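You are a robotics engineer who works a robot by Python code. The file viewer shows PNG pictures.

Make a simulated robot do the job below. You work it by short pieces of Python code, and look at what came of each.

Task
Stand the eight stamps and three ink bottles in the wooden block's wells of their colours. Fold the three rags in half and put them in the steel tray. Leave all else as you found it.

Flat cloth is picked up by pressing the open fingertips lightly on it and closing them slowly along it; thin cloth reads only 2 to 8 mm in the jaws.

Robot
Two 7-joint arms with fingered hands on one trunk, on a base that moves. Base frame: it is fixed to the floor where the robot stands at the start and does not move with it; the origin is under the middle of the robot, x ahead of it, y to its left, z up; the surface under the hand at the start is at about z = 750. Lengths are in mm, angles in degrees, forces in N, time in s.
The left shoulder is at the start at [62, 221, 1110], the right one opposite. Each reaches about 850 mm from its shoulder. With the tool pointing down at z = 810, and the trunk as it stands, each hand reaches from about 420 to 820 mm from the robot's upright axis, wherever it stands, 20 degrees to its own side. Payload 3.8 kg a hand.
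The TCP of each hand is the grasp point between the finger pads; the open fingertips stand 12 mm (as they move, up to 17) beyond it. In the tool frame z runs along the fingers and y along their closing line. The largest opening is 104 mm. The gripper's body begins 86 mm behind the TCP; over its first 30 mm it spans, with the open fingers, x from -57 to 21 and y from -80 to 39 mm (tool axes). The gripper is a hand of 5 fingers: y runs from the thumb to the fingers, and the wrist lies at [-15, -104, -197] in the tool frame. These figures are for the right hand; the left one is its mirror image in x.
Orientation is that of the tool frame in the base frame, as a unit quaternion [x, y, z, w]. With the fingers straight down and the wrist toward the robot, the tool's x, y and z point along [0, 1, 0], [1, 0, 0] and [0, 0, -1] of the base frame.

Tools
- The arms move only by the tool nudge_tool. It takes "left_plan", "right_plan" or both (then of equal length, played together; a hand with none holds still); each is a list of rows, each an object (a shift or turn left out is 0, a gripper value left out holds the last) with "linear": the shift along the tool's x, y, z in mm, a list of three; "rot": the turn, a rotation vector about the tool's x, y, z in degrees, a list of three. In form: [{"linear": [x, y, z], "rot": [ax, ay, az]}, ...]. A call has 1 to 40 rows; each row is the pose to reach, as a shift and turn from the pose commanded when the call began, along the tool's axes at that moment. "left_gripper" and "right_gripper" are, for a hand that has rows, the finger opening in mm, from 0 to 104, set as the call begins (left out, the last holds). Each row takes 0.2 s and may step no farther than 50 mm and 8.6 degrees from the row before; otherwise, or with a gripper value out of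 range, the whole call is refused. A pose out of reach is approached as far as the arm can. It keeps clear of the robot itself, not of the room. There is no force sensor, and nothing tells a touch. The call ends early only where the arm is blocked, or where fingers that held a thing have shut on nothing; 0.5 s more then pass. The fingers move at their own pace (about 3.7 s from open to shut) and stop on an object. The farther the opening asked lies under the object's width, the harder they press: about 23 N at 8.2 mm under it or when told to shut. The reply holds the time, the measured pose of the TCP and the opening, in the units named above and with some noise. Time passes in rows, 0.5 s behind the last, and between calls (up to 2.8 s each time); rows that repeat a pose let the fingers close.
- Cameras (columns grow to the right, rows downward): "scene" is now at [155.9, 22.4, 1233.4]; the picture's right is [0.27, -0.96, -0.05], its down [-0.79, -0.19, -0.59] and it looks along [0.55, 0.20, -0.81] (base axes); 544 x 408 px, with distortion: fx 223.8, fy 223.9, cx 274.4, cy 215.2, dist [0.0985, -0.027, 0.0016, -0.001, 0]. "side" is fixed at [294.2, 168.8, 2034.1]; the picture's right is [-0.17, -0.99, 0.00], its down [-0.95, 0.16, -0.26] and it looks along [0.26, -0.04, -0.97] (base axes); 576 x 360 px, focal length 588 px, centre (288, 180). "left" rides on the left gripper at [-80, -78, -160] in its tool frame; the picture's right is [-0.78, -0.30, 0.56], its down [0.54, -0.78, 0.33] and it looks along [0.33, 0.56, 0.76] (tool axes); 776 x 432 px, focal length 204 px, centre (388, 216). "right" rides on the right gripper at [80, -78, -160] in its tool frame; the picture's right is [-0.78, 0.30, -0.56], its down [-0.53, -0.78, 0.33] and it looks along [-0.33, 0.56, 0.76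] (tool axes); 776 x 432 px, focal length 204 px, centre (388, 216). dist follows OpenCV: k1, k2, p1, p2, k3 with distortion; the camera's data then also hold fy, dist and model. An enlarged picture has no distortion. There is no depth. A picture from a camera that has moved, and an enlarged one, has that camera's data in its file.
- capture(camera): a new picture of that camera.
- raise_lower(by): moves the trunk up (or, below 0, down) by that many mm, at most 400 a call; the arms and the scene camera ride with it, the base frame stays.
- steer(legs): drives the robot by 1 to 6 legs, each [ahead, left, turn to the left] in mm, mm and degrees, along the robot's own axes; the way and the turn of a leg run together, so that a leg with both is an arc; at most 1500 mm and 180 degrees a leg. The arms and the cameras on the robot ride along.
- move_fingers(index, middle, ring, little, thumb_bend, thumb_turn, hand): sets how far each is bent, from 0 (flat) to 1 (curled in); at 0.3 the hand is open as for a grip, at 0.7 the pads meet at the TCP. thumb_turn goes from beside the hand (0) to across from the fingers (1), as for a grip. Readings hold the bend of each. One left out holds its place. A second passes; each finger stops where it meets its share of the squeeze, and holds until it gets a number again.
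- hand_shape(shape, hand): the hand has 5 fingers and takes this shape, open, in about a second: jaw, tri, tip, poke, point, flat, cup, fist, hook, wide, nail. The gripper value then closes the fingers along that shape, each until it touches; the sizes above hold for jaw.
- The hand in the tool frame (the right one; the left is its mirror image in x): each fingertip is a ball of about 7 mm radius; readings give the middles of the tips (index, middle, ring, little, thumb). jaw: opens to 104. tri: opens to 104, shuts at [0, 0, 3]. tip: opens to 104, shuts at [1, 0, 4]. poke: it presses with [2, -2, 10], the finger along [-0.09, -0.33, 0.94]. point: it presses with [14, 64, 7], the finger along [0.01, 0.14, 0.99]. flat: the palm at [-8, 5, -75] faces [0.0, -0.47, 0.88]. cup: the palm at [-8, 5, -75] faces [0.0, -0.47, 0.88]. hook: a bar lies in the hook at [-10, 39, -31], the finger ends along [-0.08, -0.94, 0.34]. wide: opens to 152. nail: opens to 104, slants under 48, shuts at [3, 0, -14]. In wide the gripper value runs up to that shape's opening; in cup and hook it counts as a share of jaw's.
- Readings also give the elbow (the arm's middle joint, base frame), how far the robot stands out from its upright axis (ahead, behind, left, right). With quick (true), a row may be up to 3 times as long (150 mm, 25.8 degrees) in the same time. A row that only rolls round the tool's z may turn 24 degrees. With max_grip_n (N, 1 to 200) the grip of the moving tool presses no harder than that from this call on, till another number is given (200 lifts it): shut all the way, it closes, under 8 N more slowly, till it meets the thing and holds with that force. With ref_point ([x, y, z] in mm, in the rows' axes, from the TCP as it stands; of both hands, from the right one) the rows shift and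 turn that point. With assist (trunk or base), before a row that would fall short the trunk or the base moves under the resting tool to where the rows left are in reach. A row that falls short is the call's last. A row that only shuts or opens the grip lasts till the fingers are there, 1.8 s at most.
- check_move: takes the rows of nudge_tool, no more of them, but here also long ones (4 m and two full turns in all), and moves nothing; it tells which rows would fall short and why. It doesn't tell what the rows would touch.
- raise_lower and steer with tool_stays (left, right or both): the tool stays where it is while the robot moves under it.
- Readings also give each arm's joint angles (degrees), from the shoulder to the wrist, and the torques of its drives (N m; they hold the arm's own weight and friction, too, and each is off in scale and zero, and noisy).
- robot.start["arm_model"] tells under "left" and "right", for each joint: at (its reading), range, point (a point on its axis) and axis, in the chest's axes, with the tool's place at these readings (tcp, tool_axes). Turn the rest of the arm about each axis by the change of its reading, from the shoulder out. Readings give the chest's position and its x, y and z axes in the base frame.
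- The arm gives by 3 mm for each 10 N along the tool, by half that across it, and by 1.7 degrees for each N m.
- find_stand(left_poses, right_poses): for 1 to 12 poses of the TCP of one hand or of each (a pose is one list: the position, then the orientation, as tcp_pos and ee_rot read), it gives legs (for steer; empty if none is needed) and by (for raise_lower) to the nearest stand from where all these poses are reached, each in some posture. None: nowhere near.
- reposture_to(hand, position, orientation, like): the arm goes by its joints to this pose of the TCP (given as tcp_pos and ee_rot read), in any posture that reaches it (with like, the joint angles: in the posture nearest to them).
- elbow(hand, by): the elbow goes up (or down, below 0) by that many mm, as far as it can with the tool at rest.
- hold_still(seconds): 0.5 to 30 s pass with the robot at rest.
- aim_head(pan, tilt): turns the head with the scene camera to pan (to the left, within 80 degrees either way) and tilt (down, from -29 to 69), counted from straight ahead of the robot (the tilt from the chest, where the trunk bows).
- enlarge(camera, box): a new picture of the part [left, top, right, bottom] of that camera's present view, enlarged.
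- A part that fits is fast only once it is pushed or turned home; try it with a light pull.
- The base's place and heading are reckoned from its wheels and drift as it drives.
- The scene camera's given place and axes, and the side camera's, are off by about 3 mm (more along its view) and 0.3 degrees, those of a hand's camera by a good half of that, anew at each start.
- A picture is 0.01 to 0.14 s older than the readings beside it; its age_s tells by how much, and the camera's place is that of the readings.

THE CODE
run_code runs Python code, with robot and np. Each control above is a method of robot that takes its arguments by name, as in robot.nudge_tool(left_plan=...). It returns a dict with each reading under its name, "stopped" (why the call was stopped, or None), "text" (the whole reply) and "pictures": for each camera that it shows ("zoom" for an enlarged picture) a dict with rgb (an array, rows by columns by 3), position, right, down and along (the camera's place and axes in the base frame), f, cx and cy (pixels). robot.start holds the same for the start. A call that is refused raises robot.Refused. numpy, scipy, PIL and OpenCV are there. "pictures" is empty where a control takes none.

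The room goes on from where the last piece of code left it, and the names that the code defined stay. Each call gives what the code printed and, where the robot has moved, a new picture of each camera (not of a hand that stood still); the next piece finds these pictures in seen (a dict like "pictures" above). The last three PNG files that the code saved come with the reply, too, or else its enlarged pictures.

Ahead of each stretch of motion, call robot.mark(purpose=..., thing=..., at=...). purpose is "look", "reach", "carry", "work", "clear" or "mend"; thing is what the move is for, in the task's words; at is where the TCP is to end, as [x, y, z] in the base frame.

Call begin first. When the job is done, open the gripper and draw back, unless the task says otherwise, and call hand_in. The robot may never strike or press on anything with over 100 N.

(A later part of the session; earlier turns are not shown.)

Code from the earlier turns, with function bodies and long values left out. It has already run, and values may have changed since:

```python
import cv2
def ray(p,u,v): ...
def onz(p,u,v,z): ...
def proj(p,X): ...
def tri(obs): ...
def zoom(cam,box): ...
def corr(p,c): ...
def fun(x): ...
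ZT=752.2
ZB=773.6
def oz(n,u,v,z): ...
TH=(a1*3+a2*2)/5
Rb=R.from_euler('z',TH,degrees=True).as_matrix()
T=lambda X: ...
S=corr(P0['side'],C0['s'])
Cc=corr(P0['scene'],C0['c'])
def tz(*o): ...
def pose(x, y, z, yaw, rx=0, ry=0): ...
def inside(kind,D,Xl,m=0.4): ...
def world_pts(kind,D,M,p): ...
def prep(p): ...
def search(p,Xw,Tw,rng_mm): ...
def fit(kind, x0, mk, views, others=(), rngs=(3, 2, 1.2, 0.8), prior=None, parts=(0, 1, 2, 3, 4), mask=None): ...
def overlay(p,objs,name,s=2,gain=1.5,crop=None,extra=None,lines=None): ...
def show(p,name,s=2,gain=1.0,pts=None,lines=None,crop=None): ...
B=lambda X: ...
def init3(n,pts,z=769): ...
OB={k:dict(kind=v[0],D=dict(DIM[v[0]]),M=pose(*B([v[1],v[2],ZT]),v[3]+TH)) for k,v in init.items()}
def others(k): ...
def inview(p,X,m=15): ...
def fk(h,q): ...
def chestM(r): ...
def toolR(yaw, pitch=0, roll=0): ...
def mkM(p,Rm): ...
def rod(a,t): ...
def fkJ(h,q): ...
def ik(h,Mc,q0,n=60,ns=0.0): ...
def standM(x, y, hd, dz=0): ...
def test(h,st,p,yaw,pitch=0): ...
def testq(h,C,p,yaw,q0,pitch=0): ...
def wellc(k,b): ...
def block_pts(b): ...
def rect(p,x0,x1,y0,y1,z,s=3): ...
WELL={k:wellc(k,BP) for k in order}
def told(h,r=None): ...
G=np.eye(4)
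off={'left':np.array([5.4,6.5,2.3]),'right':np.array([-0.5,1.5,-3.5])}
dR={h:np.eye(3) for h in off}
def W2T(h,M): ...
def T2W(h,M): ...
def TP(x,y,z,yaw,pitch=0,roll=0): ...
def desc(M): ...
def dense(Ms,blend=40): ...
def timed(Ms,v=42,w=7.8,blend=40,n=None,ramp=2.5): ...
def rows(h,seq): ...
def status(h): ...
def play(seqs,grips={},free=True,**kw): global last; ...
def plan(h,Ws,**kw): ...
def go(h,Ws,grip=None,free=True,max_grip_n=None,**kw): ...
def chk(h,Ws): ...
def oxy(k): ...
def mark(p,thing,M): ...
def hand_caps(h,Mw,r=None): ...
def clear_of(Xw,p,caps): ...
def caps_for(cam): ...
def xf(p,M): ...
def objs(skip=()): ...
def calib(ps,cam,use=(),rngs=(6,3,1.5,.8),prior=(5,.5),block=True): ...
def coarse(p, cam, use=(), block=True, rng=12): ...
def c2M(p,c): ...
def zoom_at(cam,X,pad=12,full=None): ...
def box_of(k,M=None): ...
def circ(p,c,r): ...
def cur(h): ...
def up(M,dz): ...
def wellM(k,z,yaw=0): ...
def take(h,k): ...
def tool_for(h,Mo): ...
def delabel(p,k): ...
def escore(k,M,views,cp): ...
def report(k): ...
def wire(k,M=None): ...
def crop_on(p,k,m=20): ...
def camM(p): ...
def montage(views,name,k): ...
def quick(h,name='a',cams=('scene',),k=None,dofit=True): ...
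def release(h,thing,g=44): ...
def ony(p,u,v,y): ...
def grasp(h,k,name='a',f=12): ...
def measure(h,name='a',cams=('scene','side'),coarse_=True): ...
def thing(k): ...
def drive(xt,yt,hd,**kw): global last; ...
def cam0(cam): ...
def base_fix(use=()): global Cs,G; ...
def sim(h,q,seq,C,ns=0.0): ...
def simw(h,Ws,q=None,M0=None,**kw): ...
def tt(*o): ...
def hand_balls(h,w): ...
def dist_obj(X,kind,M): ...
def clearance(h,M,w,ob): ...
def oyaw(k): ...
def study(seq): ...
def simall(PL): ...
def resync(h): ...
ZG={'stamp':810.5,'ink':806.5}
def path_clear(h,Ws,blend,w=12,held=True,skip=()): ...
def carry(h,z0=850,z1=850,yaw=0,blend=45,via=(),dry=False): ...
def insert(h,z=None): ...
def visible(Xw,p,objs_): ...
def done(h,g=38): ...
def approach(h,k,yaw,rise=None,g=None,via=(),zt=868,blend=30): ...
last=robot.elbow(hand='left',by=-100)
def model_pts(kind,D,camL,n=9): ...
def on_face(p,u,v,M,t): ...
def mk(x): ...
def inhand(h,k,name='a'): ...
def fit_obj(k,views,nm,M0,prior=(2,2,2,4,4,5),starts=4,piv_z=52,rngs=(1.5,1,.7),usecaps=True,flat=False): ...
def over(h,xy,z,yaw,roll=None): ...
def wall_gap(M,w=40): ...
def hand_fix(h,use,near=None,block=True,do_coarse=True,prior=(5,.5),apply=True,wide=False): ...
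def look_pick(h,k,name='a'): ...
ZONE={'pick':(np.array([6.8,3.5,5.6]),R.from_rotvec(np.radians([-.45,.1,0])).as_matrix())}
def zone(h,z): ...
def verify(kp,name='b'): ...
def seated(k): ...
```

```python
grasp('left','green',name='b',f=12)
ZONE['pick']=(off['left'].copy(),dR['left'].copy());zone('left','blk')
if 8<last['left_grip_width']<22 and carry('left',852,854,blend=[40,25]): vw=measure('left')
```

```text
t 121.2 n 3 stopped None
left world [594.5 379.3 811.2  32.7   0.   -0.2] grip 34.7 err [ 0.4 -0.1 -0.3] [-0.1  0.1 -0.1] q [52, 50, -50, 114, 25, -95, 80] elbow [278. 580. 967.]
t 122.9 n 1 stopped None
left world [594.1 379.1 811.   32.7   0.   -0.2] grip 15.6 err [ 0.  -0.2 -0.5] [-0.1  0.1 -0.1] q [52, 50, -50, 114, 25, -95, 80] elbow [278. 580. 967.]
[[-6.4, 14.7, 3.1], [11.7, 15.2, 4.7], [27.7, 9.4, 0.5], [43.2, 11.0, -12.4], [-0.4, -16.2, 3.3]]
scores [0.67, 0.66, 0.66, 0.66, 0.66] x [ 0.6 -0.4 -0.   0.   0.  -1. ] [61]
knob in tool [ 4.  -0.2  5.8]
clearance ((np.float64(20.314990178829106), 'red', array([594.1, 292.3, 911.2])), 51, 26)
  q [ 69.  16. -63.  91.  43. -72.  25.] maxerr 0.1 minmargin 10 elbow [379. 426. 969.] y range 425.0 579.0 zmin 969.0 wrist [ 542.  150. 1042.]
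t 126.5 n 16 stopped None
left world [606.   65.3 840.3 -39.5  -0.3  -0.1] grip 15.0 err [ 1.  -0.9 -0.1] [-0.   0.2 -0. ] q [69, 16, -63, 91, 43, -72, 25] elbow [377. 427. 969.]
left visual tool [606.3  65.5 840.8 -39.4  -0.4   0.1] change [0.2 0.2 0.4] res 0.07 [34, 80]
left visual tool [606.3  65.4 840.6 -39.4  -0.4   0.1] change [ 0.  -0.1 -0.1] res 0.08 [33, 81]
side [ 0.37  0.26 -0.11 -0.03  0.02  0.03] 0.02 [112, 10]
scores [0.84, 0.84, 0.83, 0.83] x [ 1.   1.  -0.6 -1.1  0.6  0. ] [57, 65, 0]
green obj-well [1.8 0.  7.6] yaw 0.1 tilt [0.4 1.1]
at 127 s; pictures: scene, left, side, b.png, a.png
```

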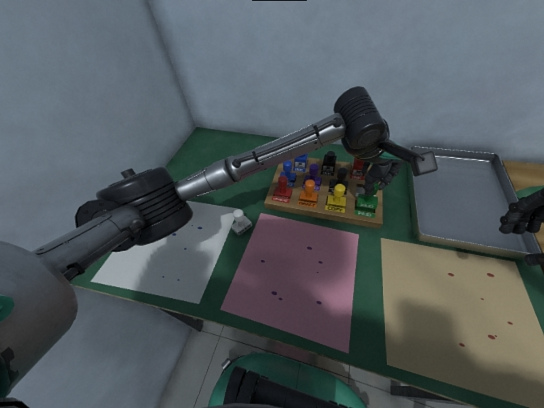

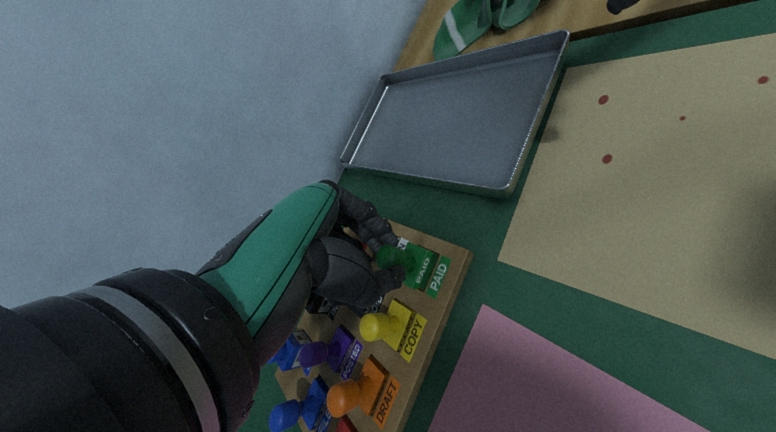

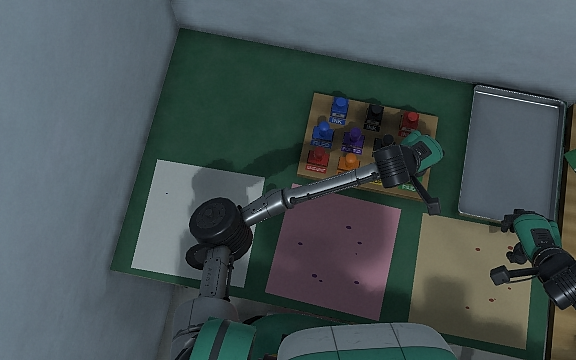

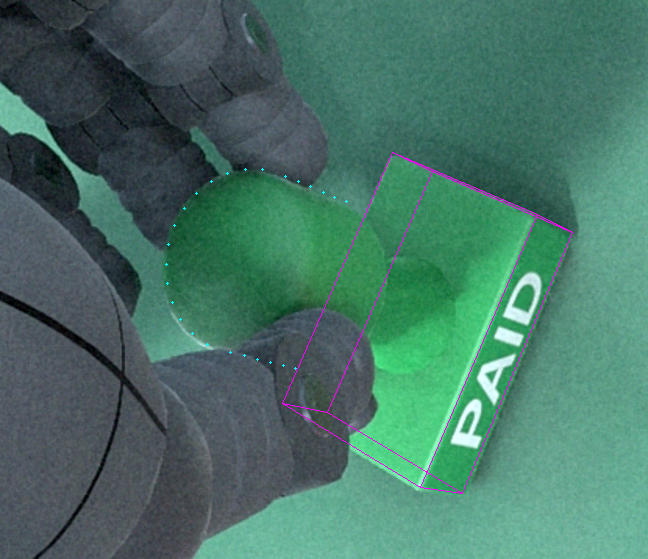

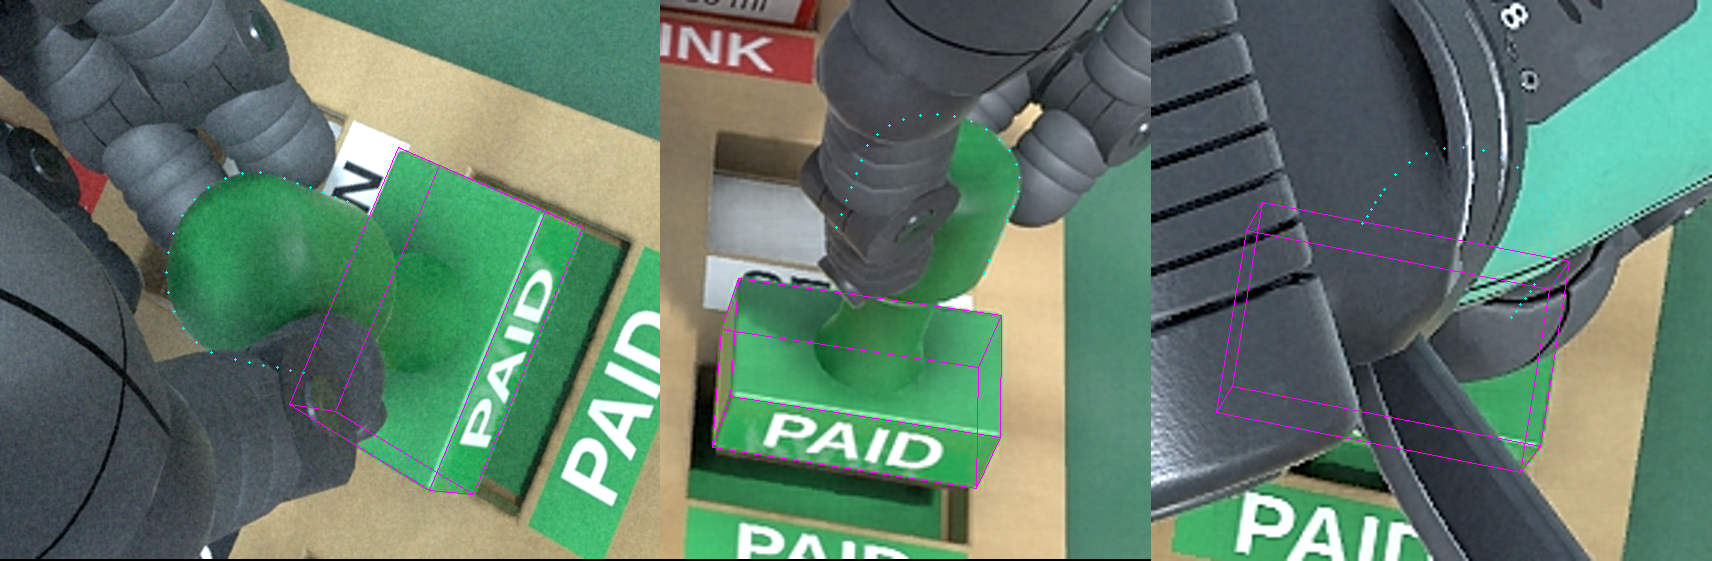

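```python
insert('left')
vw=quick('left',name='c',cams=('scene',));ZONE['blk']=(off['left'].copy(),dR['left'].copy())
rest={n:(o['kind'],o['M']) for n,o in OB.items() if n!='white'}
for yaw in(-25,-10,10,25,40,50,57):
    M=over('left',oxy('white'),ZG['stamp'],yaw);Bm=over('left',WELL['white'],823,yaw-57)
    print(yaw,'place clr',round(clearance('left',Bm,34,rest)[0]));q=simw('left',[up(cur('left'),50),up(M,50),M]);simw('left',[up(M,60),up(Bm,85),Bm],q,M)
```

```text
t 127.9 n 5 stopped None
left world [603.2  64.2 822.5 -39.3  -0.2   1.1] grip 15.3 err [ 0.2 -0.6 -0.3] [0.  0.1 0.2] q [68, 16, -64, 91, 41, -71, 25] elbow [373. 426. 963.]
left visual tool [603.2  64.4 822.5 -39.3  -0.1   1.1] change [ 0.1  0.2 -0.1] res 0.08 [30, 71]
scores [0.86, 0.86, 0.86, 0.74] x [-0.4  0.4  1.  -0.2 -0.6 -1.1] [38, 40]
green obj-well [-0.8  0.2 -9.4] yaw -0.9 tilt [-0.6  0.1]
-25 place clr 18
  q [ 39.  79. -46. 134.  51. -52.  35.] maxerr 0.2 minmargin 9 elbow [ 185.  655. 1051.] y range 425.0 656.0 zmin 966.0 wrist [ 408.  416. 1013.]
  q [ 76.   4. -57.  52.  78. -70. -47.] maxerr 0.2 minmargin 9 elbow [ 401.  368. 1003.] y range 368.0 657.0 zmin 985.0 wrist [ 671.  181. 1024.]
-10 place clr 19
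  q [ 40.  75. -47. 136.  39. -64.  54.] maxerr 0.2 minmargin 6 elbow [ 194.  649. 1034.] y range 425.0 649.0 zmin 966.0 wrist [ 397.  390. 1013.]
  q [ 74.   8. -58.  63.  68. -64. -25.] maxerr 0.2 minmargin 6 elbow [395. 388. 989.] y range 388.0 651.0 zmin 983.0 wrist [ 644.  176. 1024.]
10 place clr 12
  q [ 42.  66. -49. 137.  29. -83.  73.] maxerr 0.2 minmargin 6 elbow [ 217.  631. 1001.] y range 425.0 631.0 zmin 966.0 wrist [ 394.  354. 1013.]
  q [ 72.  10. -61.  72.  52. -63.   5.] maxerr 0.2 minmargin 5 elbow [389. 398. 980.] y range 398.0 632.0 zmin 977.0 wrist [ 611.  159. 1024.]
25 place clr 9
  q [ 44.  59. -51. 135.  25. -97.  84.] maxerr 0.1 minmargin 7 elbow [238. 611. 976.] y range 425.0 611.0 zmin 964.0 wrist [ 400.  327. 1013.]
  q [ 71.  10. -63.  75.  40. -67.  25.] maxerr 0.1 minmargin 7 elbow [389. 394. 977.] y range 394.0 611.0 zmin 971.0 wrist [ 592.  139. 1024.]
40 place clr 7
  q [  45.   51.  -52.  132.   21. -110.   94.] maxerr 0.1 minmargin 1 elbow [257. 586. 954.] y range 425.0 586.0 zmin 954.0 wrist [ 413.  302. 1013.]
  q [ 74.   8. -68.  76.  34. -72.  45.] maxerr 0.1 minmargin 0 elbow [394. 386. 989.] y range 386.0 586.0 zmin 955.0 wrist [ 578.  115. 1024.]
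50 place clr 7
  q [  65.   54.  -72.  128.   33. -112.  113.] maxerr 0.2 minmargin 0 elbow [ 294.  590. 1003.] y range 425.0 590.0 zmin 953.0 wrist [ 425.  288. 1013.]
  q [ 85.   8. -83.  74.  40. -72.  64.] maxerr 0.1 minmargin 0 elbow [ 410.  383. 1031.] y range 383.0 591.0 zmin 1005.0 wrist [ 573.   98. 1024.]
57 place clr 8
  q [  77.   53.  -83.  126.   41. -112.  125.] maxerr 0.2 minmargin 0 elbow [ 314.  585. 1031.] y range 425.0 586.0 zmin 952.0 wrist [ 435.  279. 1013.]
  q [ 90.   6. -90.  72.  44. -73.  74.] maxerr 0.1 minmargin 0 elbow [ 415.  373. 1054.] y range 373.0 587.0 zmin 1034.0 wrist [ 571.   85. 1024.]
at 128 s; pictures: scene, left, side, c.png
```

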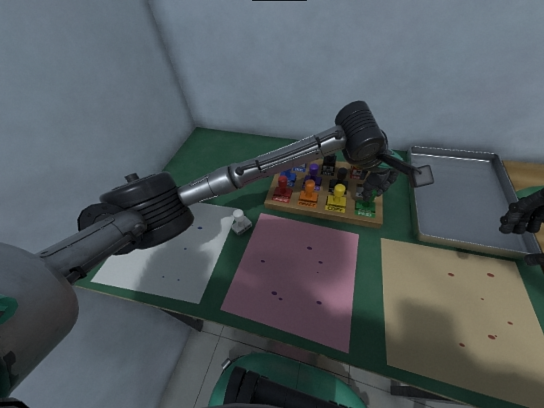

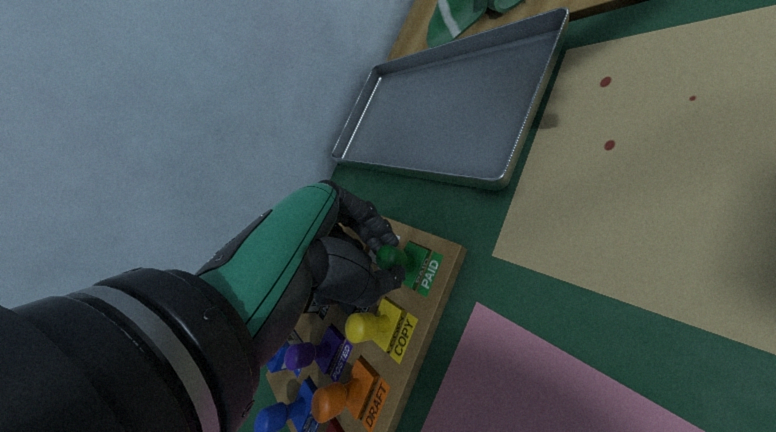

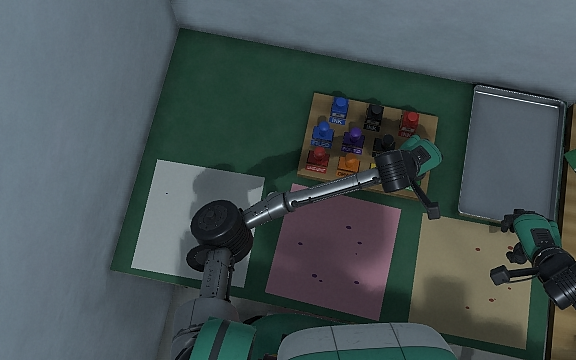

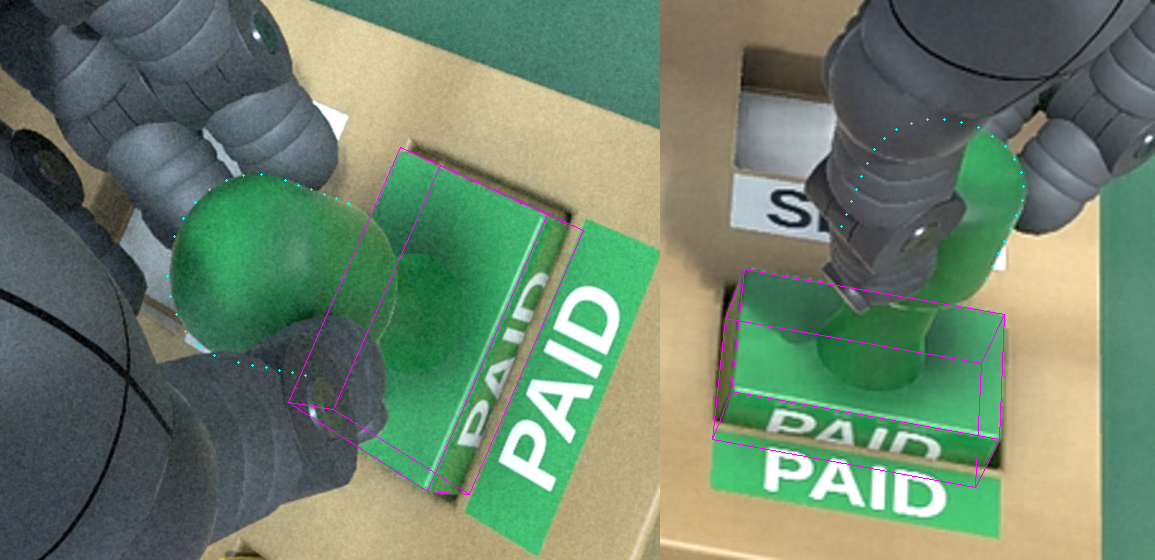

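```python
kp=done('left',36);zone('left','pick')
if approach('left','white',35,rise=50,zt=866): ps=look_pick('left','white')
verify(kp)
```

```text
t 129.3 n 1 stopped None
left world [603.3  64.5 822.7 -39.3  -0.1   1.1] grip 34.0 err [ 0.3 -0.5 -0.1] [0.  0.1 0.2] q [68, 16, -64, 91, 41, -71, 25] elbow [373. 426. 963.]
clearance ((np.float64(4.127711705641403), 'green', array([606.6,  65.6, 823.3])), 4, 16)
  q [  44.   55.  -51.  134.   22. -106.   92.] maxerr 0.1 minmargin 3 elbow [248. 596. 961.] y range 425.0 596.0 zmin 961.0 wrist [ 403.  311. 1012.]
t 132.5 n 14 stopped None
left world [493.6 353.2 842.1  35.1  -0.4  -0.2] grip 34.3 err [ 0.3 -0.2  0.1] [-0.   0.4  0.1] q [48, 54, -49, 135, 27, -110, 91] elbow [255. 597. 969.]
left visual tool [493.7 354.2 843.1  35.1  -0.6  -0.2] change [0.1 1.  1.1] res 0.16 [115, 501, 575]
off [7.36 2.32 3.65] [-0.82 -0.24 -0.13]
scores [0.9, 0.9, 0.9, 0.9] x [-0.3  0.2 -0.5 -0.2  0.1 -1.1] [60, 60]
green obj-well [ -0.4  -0.1 -10.6] yaw -1.1 tilt [0.  0.2]
at 133 s; pictures: scene, left, side, a.png, b.png
```

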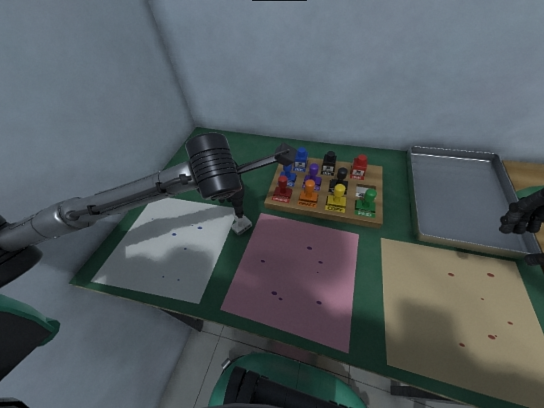

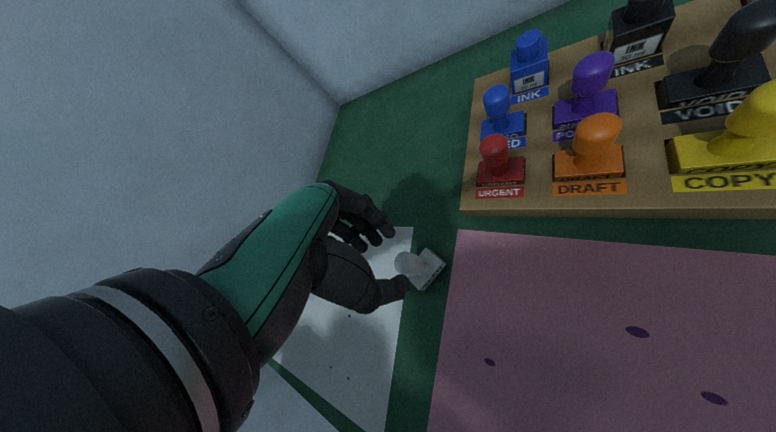

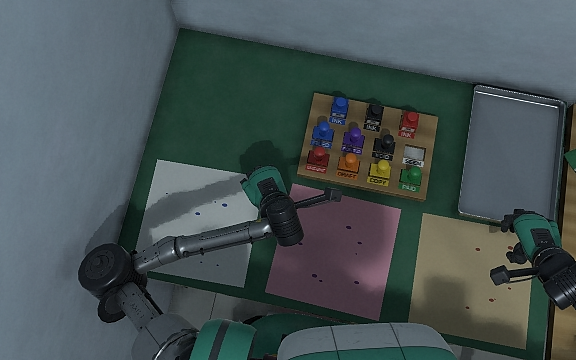

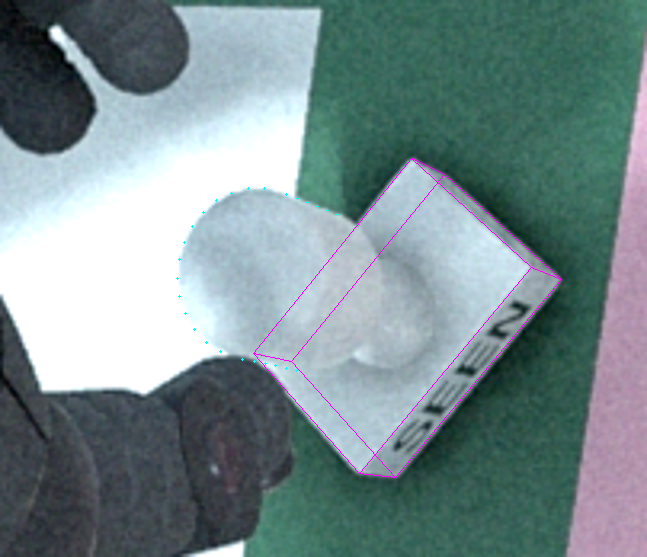

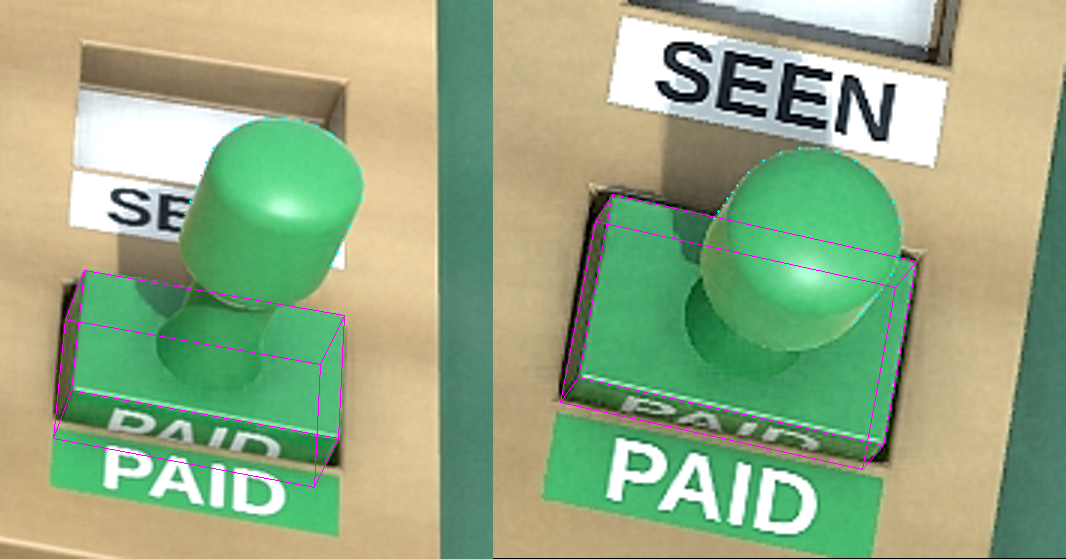

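```python
grasp('left','white',name='b',f=12)
zone('left','blk')
via=[tool_for('left',pose(*B([535,280,854]),TH+38))]
if 8<last['left_grip_width']<22 and carry('left',795,855,via=via,blend=[30,50,25]): vw=measure('left')
```

```text
t 133.5 n 3 stopped None
left world [493.1 353.6 811.1  35.    0.3   0.2] grip 34.3 err [-0.   0.2 -0.4] [ 0.1 -0.4 -0.1] q [44, 55, -52, 134, 21, -106, 92] elbow [245. 597. 962.]
t 135.1 n 1 stopped None
left world [493.  353.5 811.3  35.    0.3   0.2] grip 15.0 err [-0.1  0.2 -0.2] [ 0.1 -0.4 -0.1] q [44, 55, -52, 134, 21, -106, 92] elbow [245. 597. 962.]
[[-6.5, 16.2, 3.1], [12.0, 16.8, 4.6], [28.5, 10.3, 0.7], [42.3, 12.7, -11.4], [0.0, -14.3, 2.3]]
scores [0.65, 0.65, 0.64, 0.64, 0.64] x [0.4 0.1 0.  0.  0.  1.5] [62]
knob in tool [ 4.1 -0.2  6.1]
clearance ((np.float64(22.461271986976612), 'orange', array([595.9, 178.8, 913.6])), 97, 24)
  q [ 73.   9. -63.  77.  35. -72.  36.] maxerr 0.2 minmargin 4 elbow [392. 389. 983.] y range 388.0 596.0 zmin 963.0 wrist [ 582.  127. 1041.]
t 138.3 n 14 stopped None
left world [665.8  65.2 840.7 -23.5   0.5   0.1] grip 15.3 err [ 0.2  0.  -0.1] [ 0.1 -0.2 -0.1] q [73, 9, -63, 77, 35, -72, 36] elbow [389. 391. 984.]
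left visual tool [666.7  65.2 840.3 -23.5   0.5   0.1] change [ 0.9 -0.1 -0.4] res 0.1 [67, 117]
left visual tool [666.7  65.2 840.3 -23.5   0.5   0.1] change [ 0.  0. -0.] res 0.08 [68, 118]
side [ 0.33 -0.04 -1.01 -0.02  0.01  0.04] 0.02 [104, 18]
scores [0.87, 0.87, 0.86, 0.68] x [ 1.8 -0.6  0.7  0.2  1.2 -1.1] [57, 62, 0]
white obj-well [2.1 0.1 8.2] yaw -1.2 tilt [1. 0.]
at 138 s; pictures: scene, left, side, b.png, a.png
```

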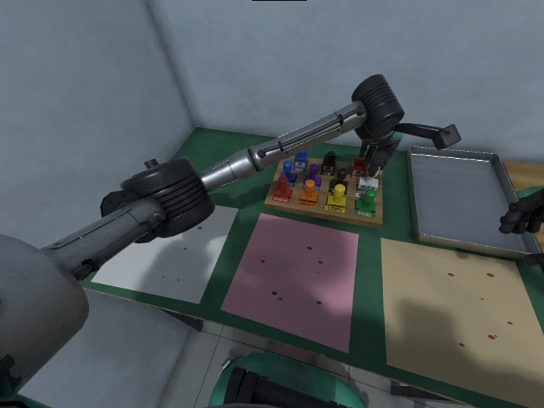

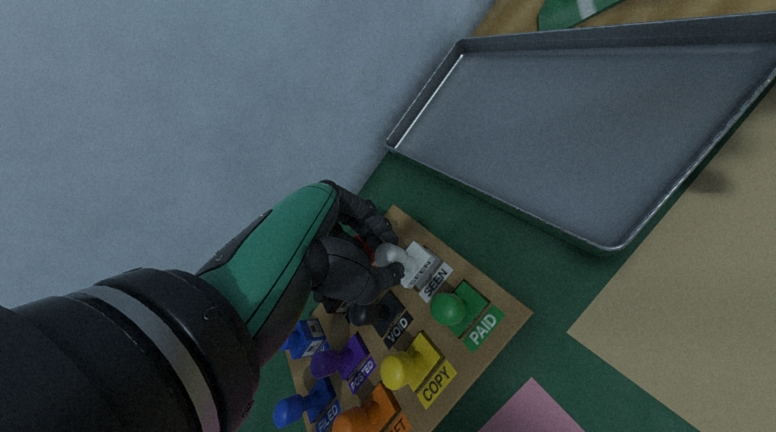

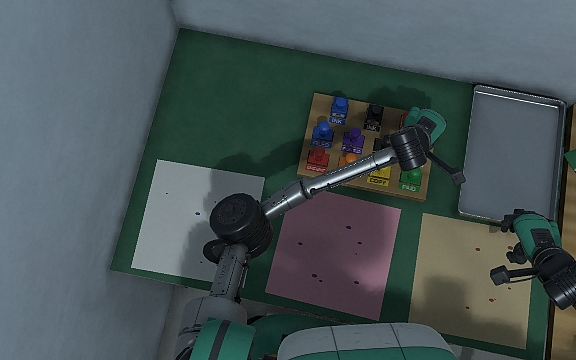

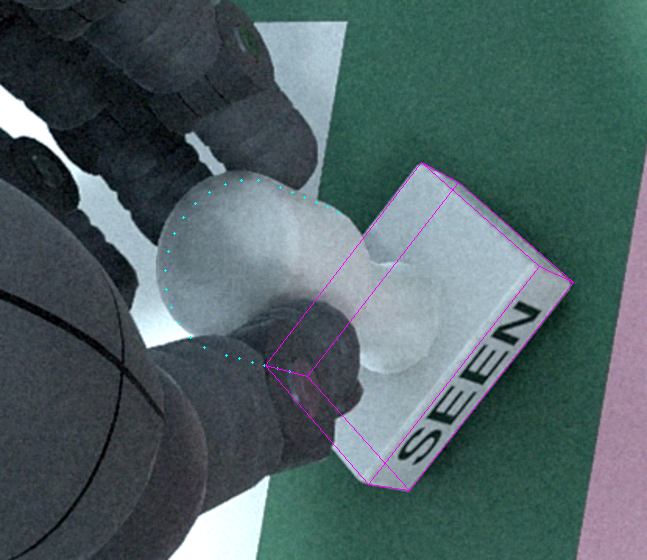

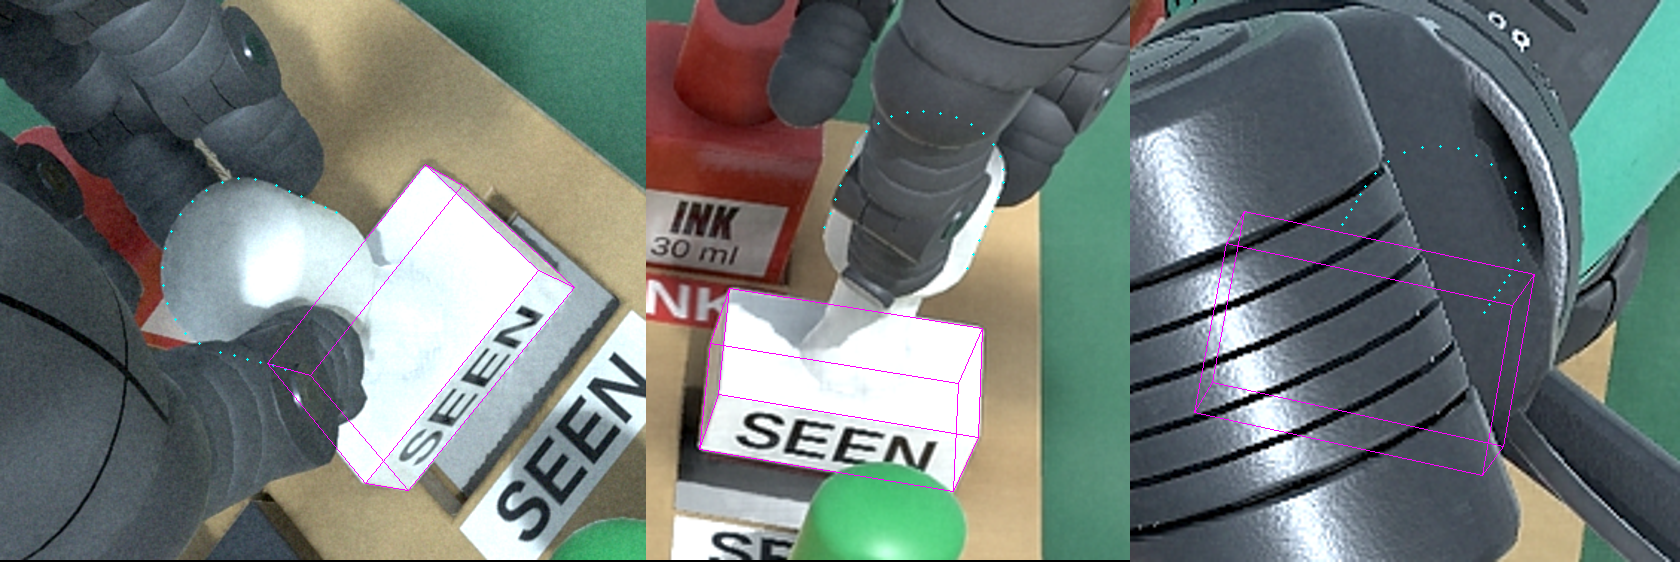

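```python
insert('left')
vw=quick('left',name='c',cams=('scene',))
tz_={c:xf(zoom_at(c,np.array([B([x,y,z]) for x in(540,870) for y in(-265,-30) for z in(752,785)]),pad=3),cam0(c)) for c in('scene','left','side')}
show(tz_['scene'],'a.png',2,1.6);show(tz_['left'],'b.png',2,1.8)
```

```text
t 139.7 n 5 stopped None
left world [663.6  65.  821.5 -22.5   1.5   0.4] grip 15.3 err [ 0.2  0.  -0.5] [ 0.3 -0.1 -0.2] q [71, 9, -64, 78, 32, -71, 38] elbow [385. 391. 974.]
left visual tool [663.4  64.9 821.9 -22.4   1.6   0.4] change [-0.2 -0.1  0.4] res 0.1 [59, 103]
scores [0.95, 0.95, 0.95, 0.95] x [ 0.1 -0.1  0.2  0.1  0.3  0.1] [35, 30]
white obj-well [-0.3  0.1 -9.9] yaw -0.1 tilt [ 0.2 -0.3]
at 140 s; pictures: scene, left, side, c.png, a.png, b.png
```

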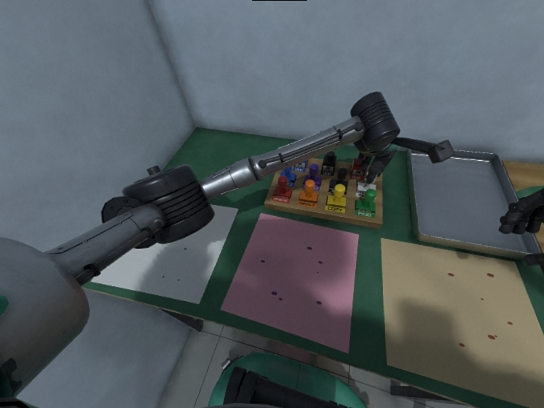

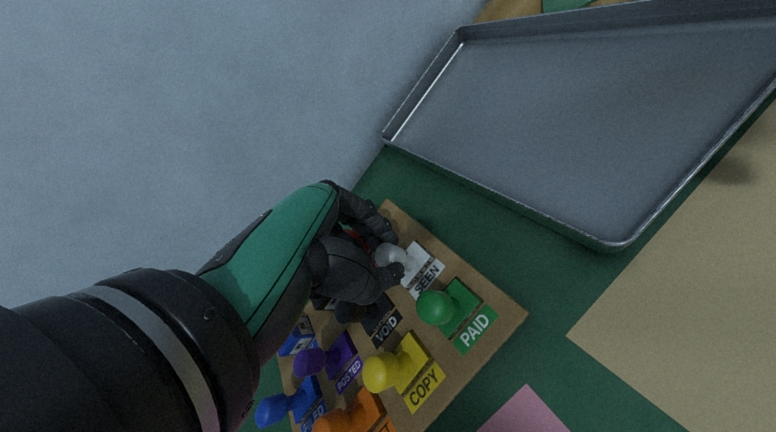

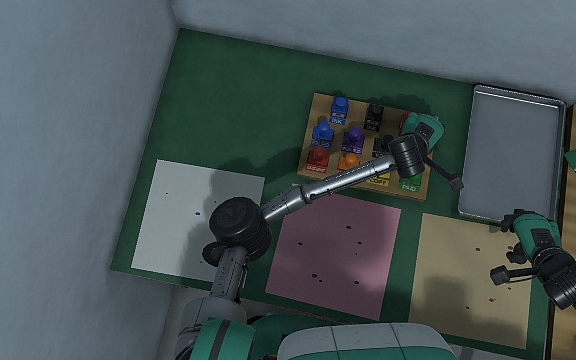

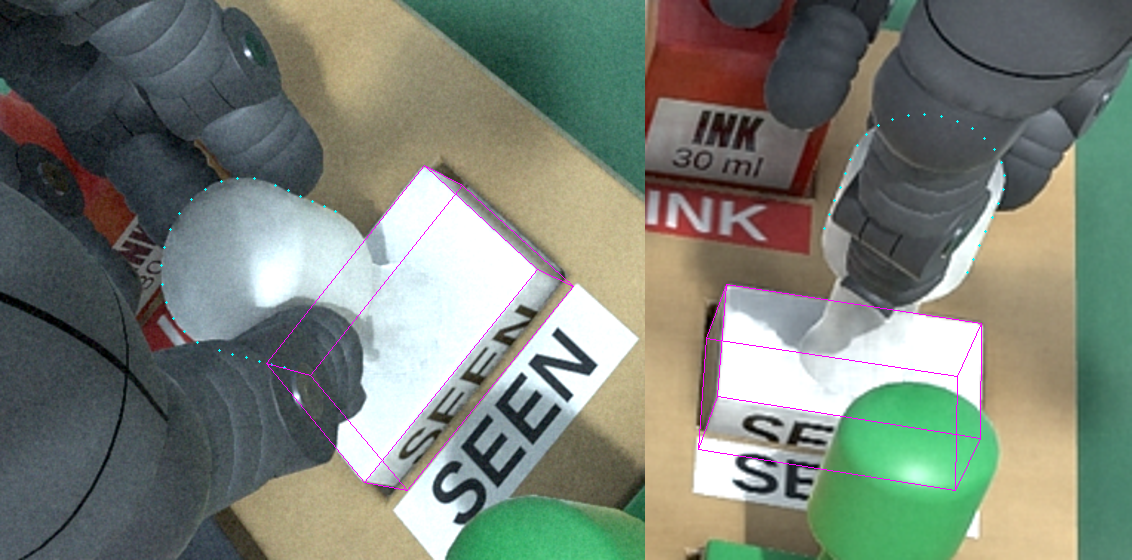

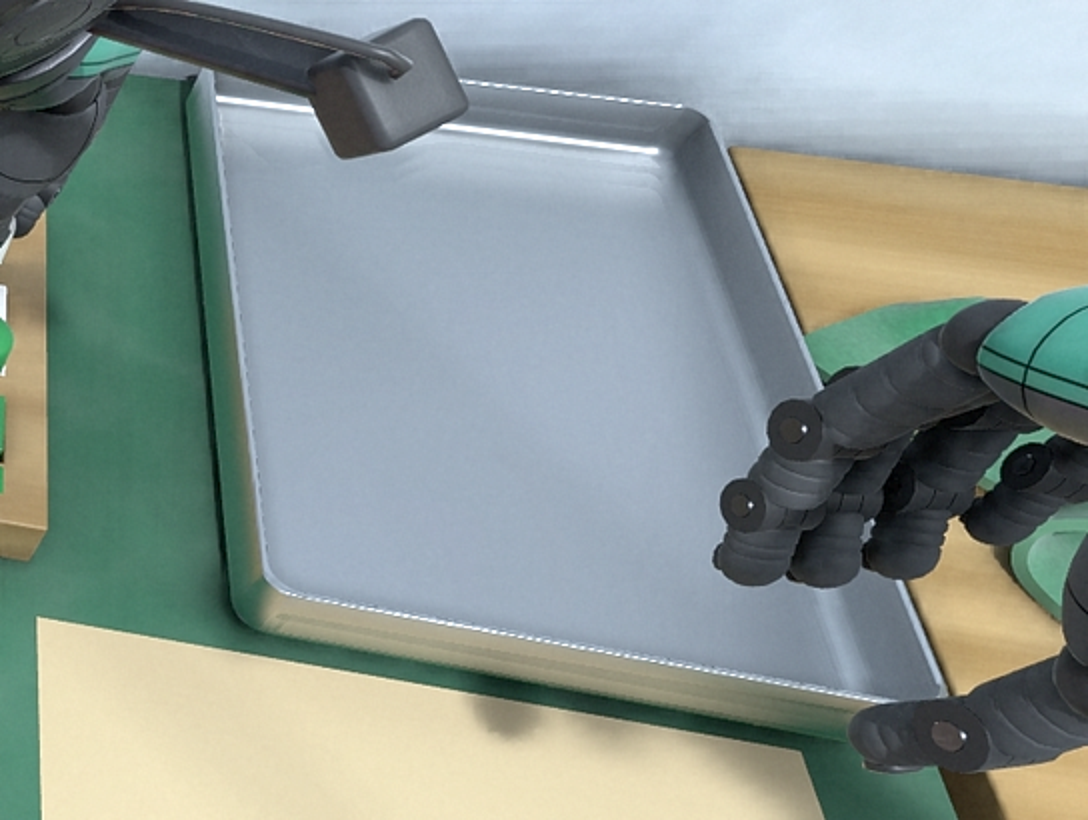

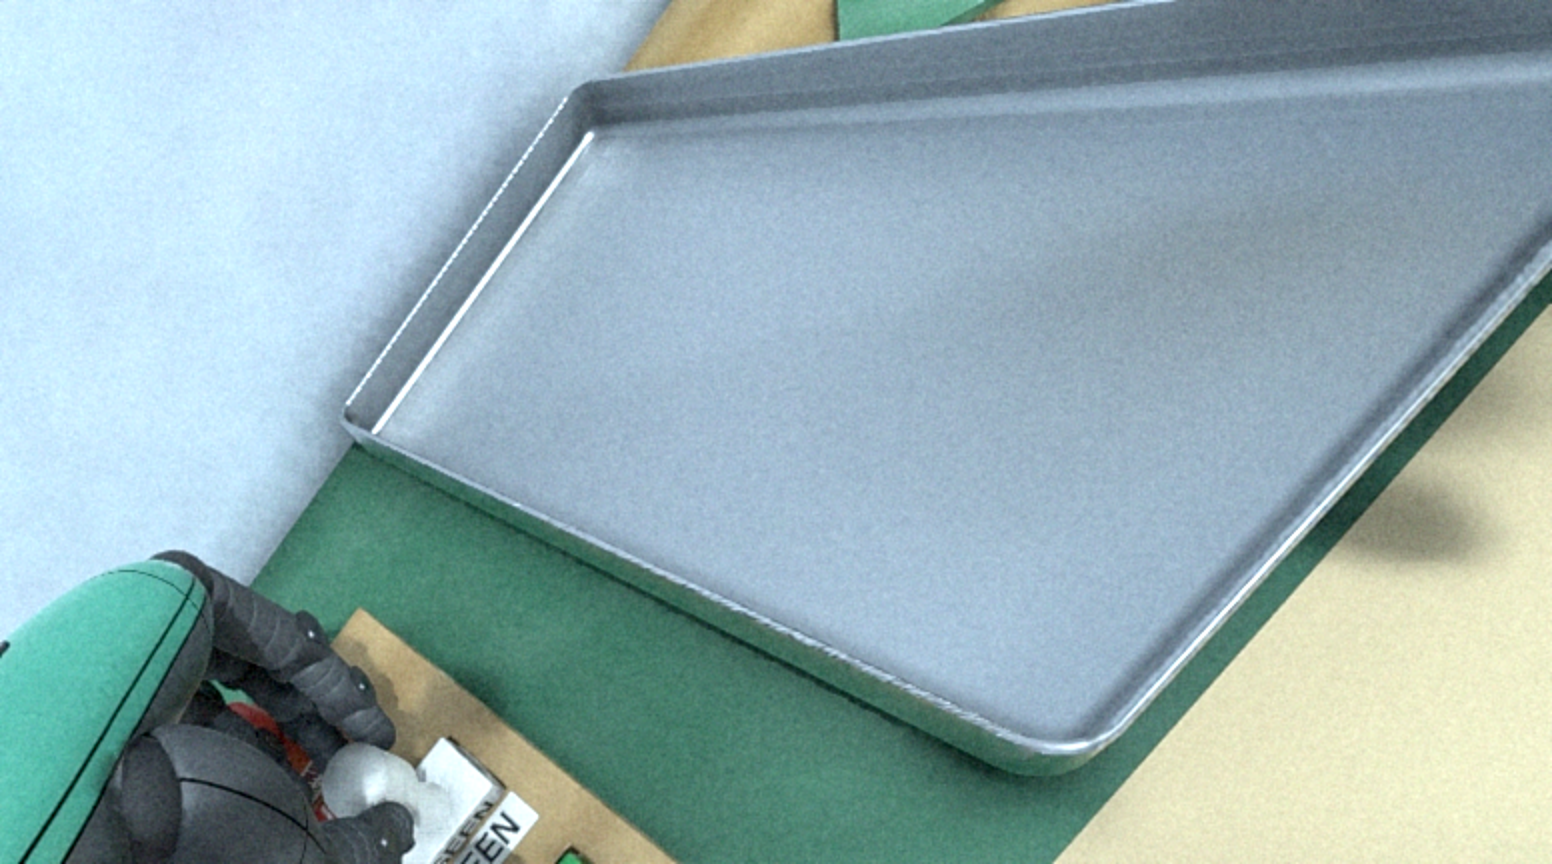

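```python
# rag corners from the first, unobstructed side and head pictures
def rectimg(p,x0,x1,y0,y1,z,s): return rect(p,x0,x1,y0,y1,z,s)
def quad_fit(views,c0,z=ZT,rngs=(10,4,1.5)):
    c=np.array(c0,float)
    for rg in rngs:
        lines=[]
        for i in range(4):
            A,Bb=c[i],c[(i+1)%4]; s=np.linspace(.06,.94,40)[:,None]; Xw=np.c_[A+(Bb-A)*s,np.full(40,z)]@Rb.T; Tw=np.tile(B([*(Bb-A)/np.linalg.norm(Bb-A),0]),(40,1)); P=[]
            for p in views:
                e,nr,ok,w,sc=search(p,Xw,Tw,rg); P+=[T(onz(p,*q,z))[:2] for q,o,ww in zip(e,ok,w) if o and ww>.8]
            l=cv2.fitLine(np.array(P,np.float32),cv2.DIST_HUBER,.4,.01,.01).ravel(); lines.append(l)
        for i in range(4):
            a,b=lines[i-1],lines[i]; t=np.linalg.solve(np.array([[a[0],-b[0]],[a[1],-b[1]]]),b[2:]-a[2:]); c[i]=a[2:]+a[:2]*t[0]
    return c
sS=xf(robot.capture(camera='side')['pictures']['side'],cam0('side'));sC=xf(robot.capture(camera='scene')['pictures']['scene'],cam0('scene'))
RAG={'white':quad_fit([S,Cc],[(538,639),(547,391),(295,382),(291,631)]),'pink':quad_fit([S,sS,Cc,sC],[(546,324),(537,75),(290,82),(297,332)]),'tan':quad_fit([sS,sC,Cc],[(543,27),(545,-223),(295,-226),(292,24)])}
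for k,c in RAG.items(): print(k,c.round(1).tolist(),np.linalg.norm(c-np.roll(c,1,0),axis=1))
TR=quad_fit([tz_['scene'],tz_['left'],tz_['side']],[(857,-41),(858,-252),(551,-251),(550,-43)],z=779,rngs=(3,1.5));print('tray',TR)
C=chestM(last);q=last['left_joint angles'];E,P,J=fkJ('left',q);Pw=(np.linalg.inv(G)@C@np.c_[P,np.ones(7)].T).T[:,:3];ax=(C[:3,:3]@J[3:]/300).T
V=T2W('left',told('left'));print('wrist in tool',(Pw[5]-V[:3,3])@V[:3,:3],(Pw[6]-V[:3,3])@V[:3,:3],'axis6',T(ax[5]))
pts=Pw[5]+np.array([[a,b,c] for a in(-130,130) for b in(-130,130) for c in(-60,60)])
L=[np.array([Pw[5]-ax[5]*50,Pw[5]+ax[5]*50])]+[np.array([Pw[5]+ax[5]*s+35*(np.cos(t)*ax[4]+np.sin(t)*np.cross(ax[5],ax[4])) for t in np.linspace(0,6.3,30)]) for s in(-50,50)]
show(xf(zoom_at('side',pts,pad=0),cam0('side')),'a.png',2,2,lines=L);show(xf(zoom_at('scene',pts,pad=0),cam0('scene')),'b.png',2,2,lines=L)
```

```text
white [[537.7, 638.2], [546.1, 388.6], [296.2, 379.6], [288.0, 629.9]] [249.82 249.7  250.11 250.45]
pink [[546.5, 324.5], [536.8, 75.1], [287.0, 83.9], [296.1, 334.0]] [250.59 249.67 249.97 250.25]
tan [[539.3, 26.9], [542.8, -221.8], [293.0, -227.8], [289.2, 22.7]] [250.07 248.75 249.86 250.56]
tray [[ 857.95  -41.19]
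 [ 857.28 -251.25]
 [ 547.35 -250.81]
 [ 550.68  -41.82]]
wrist in tool [  23.97  -99.92 -202.09] [  24.24  -66.44 -158.44] axis6 [-0.74 -0.54 -0.41]
at 140 s; pictures: a.png, b.png
```

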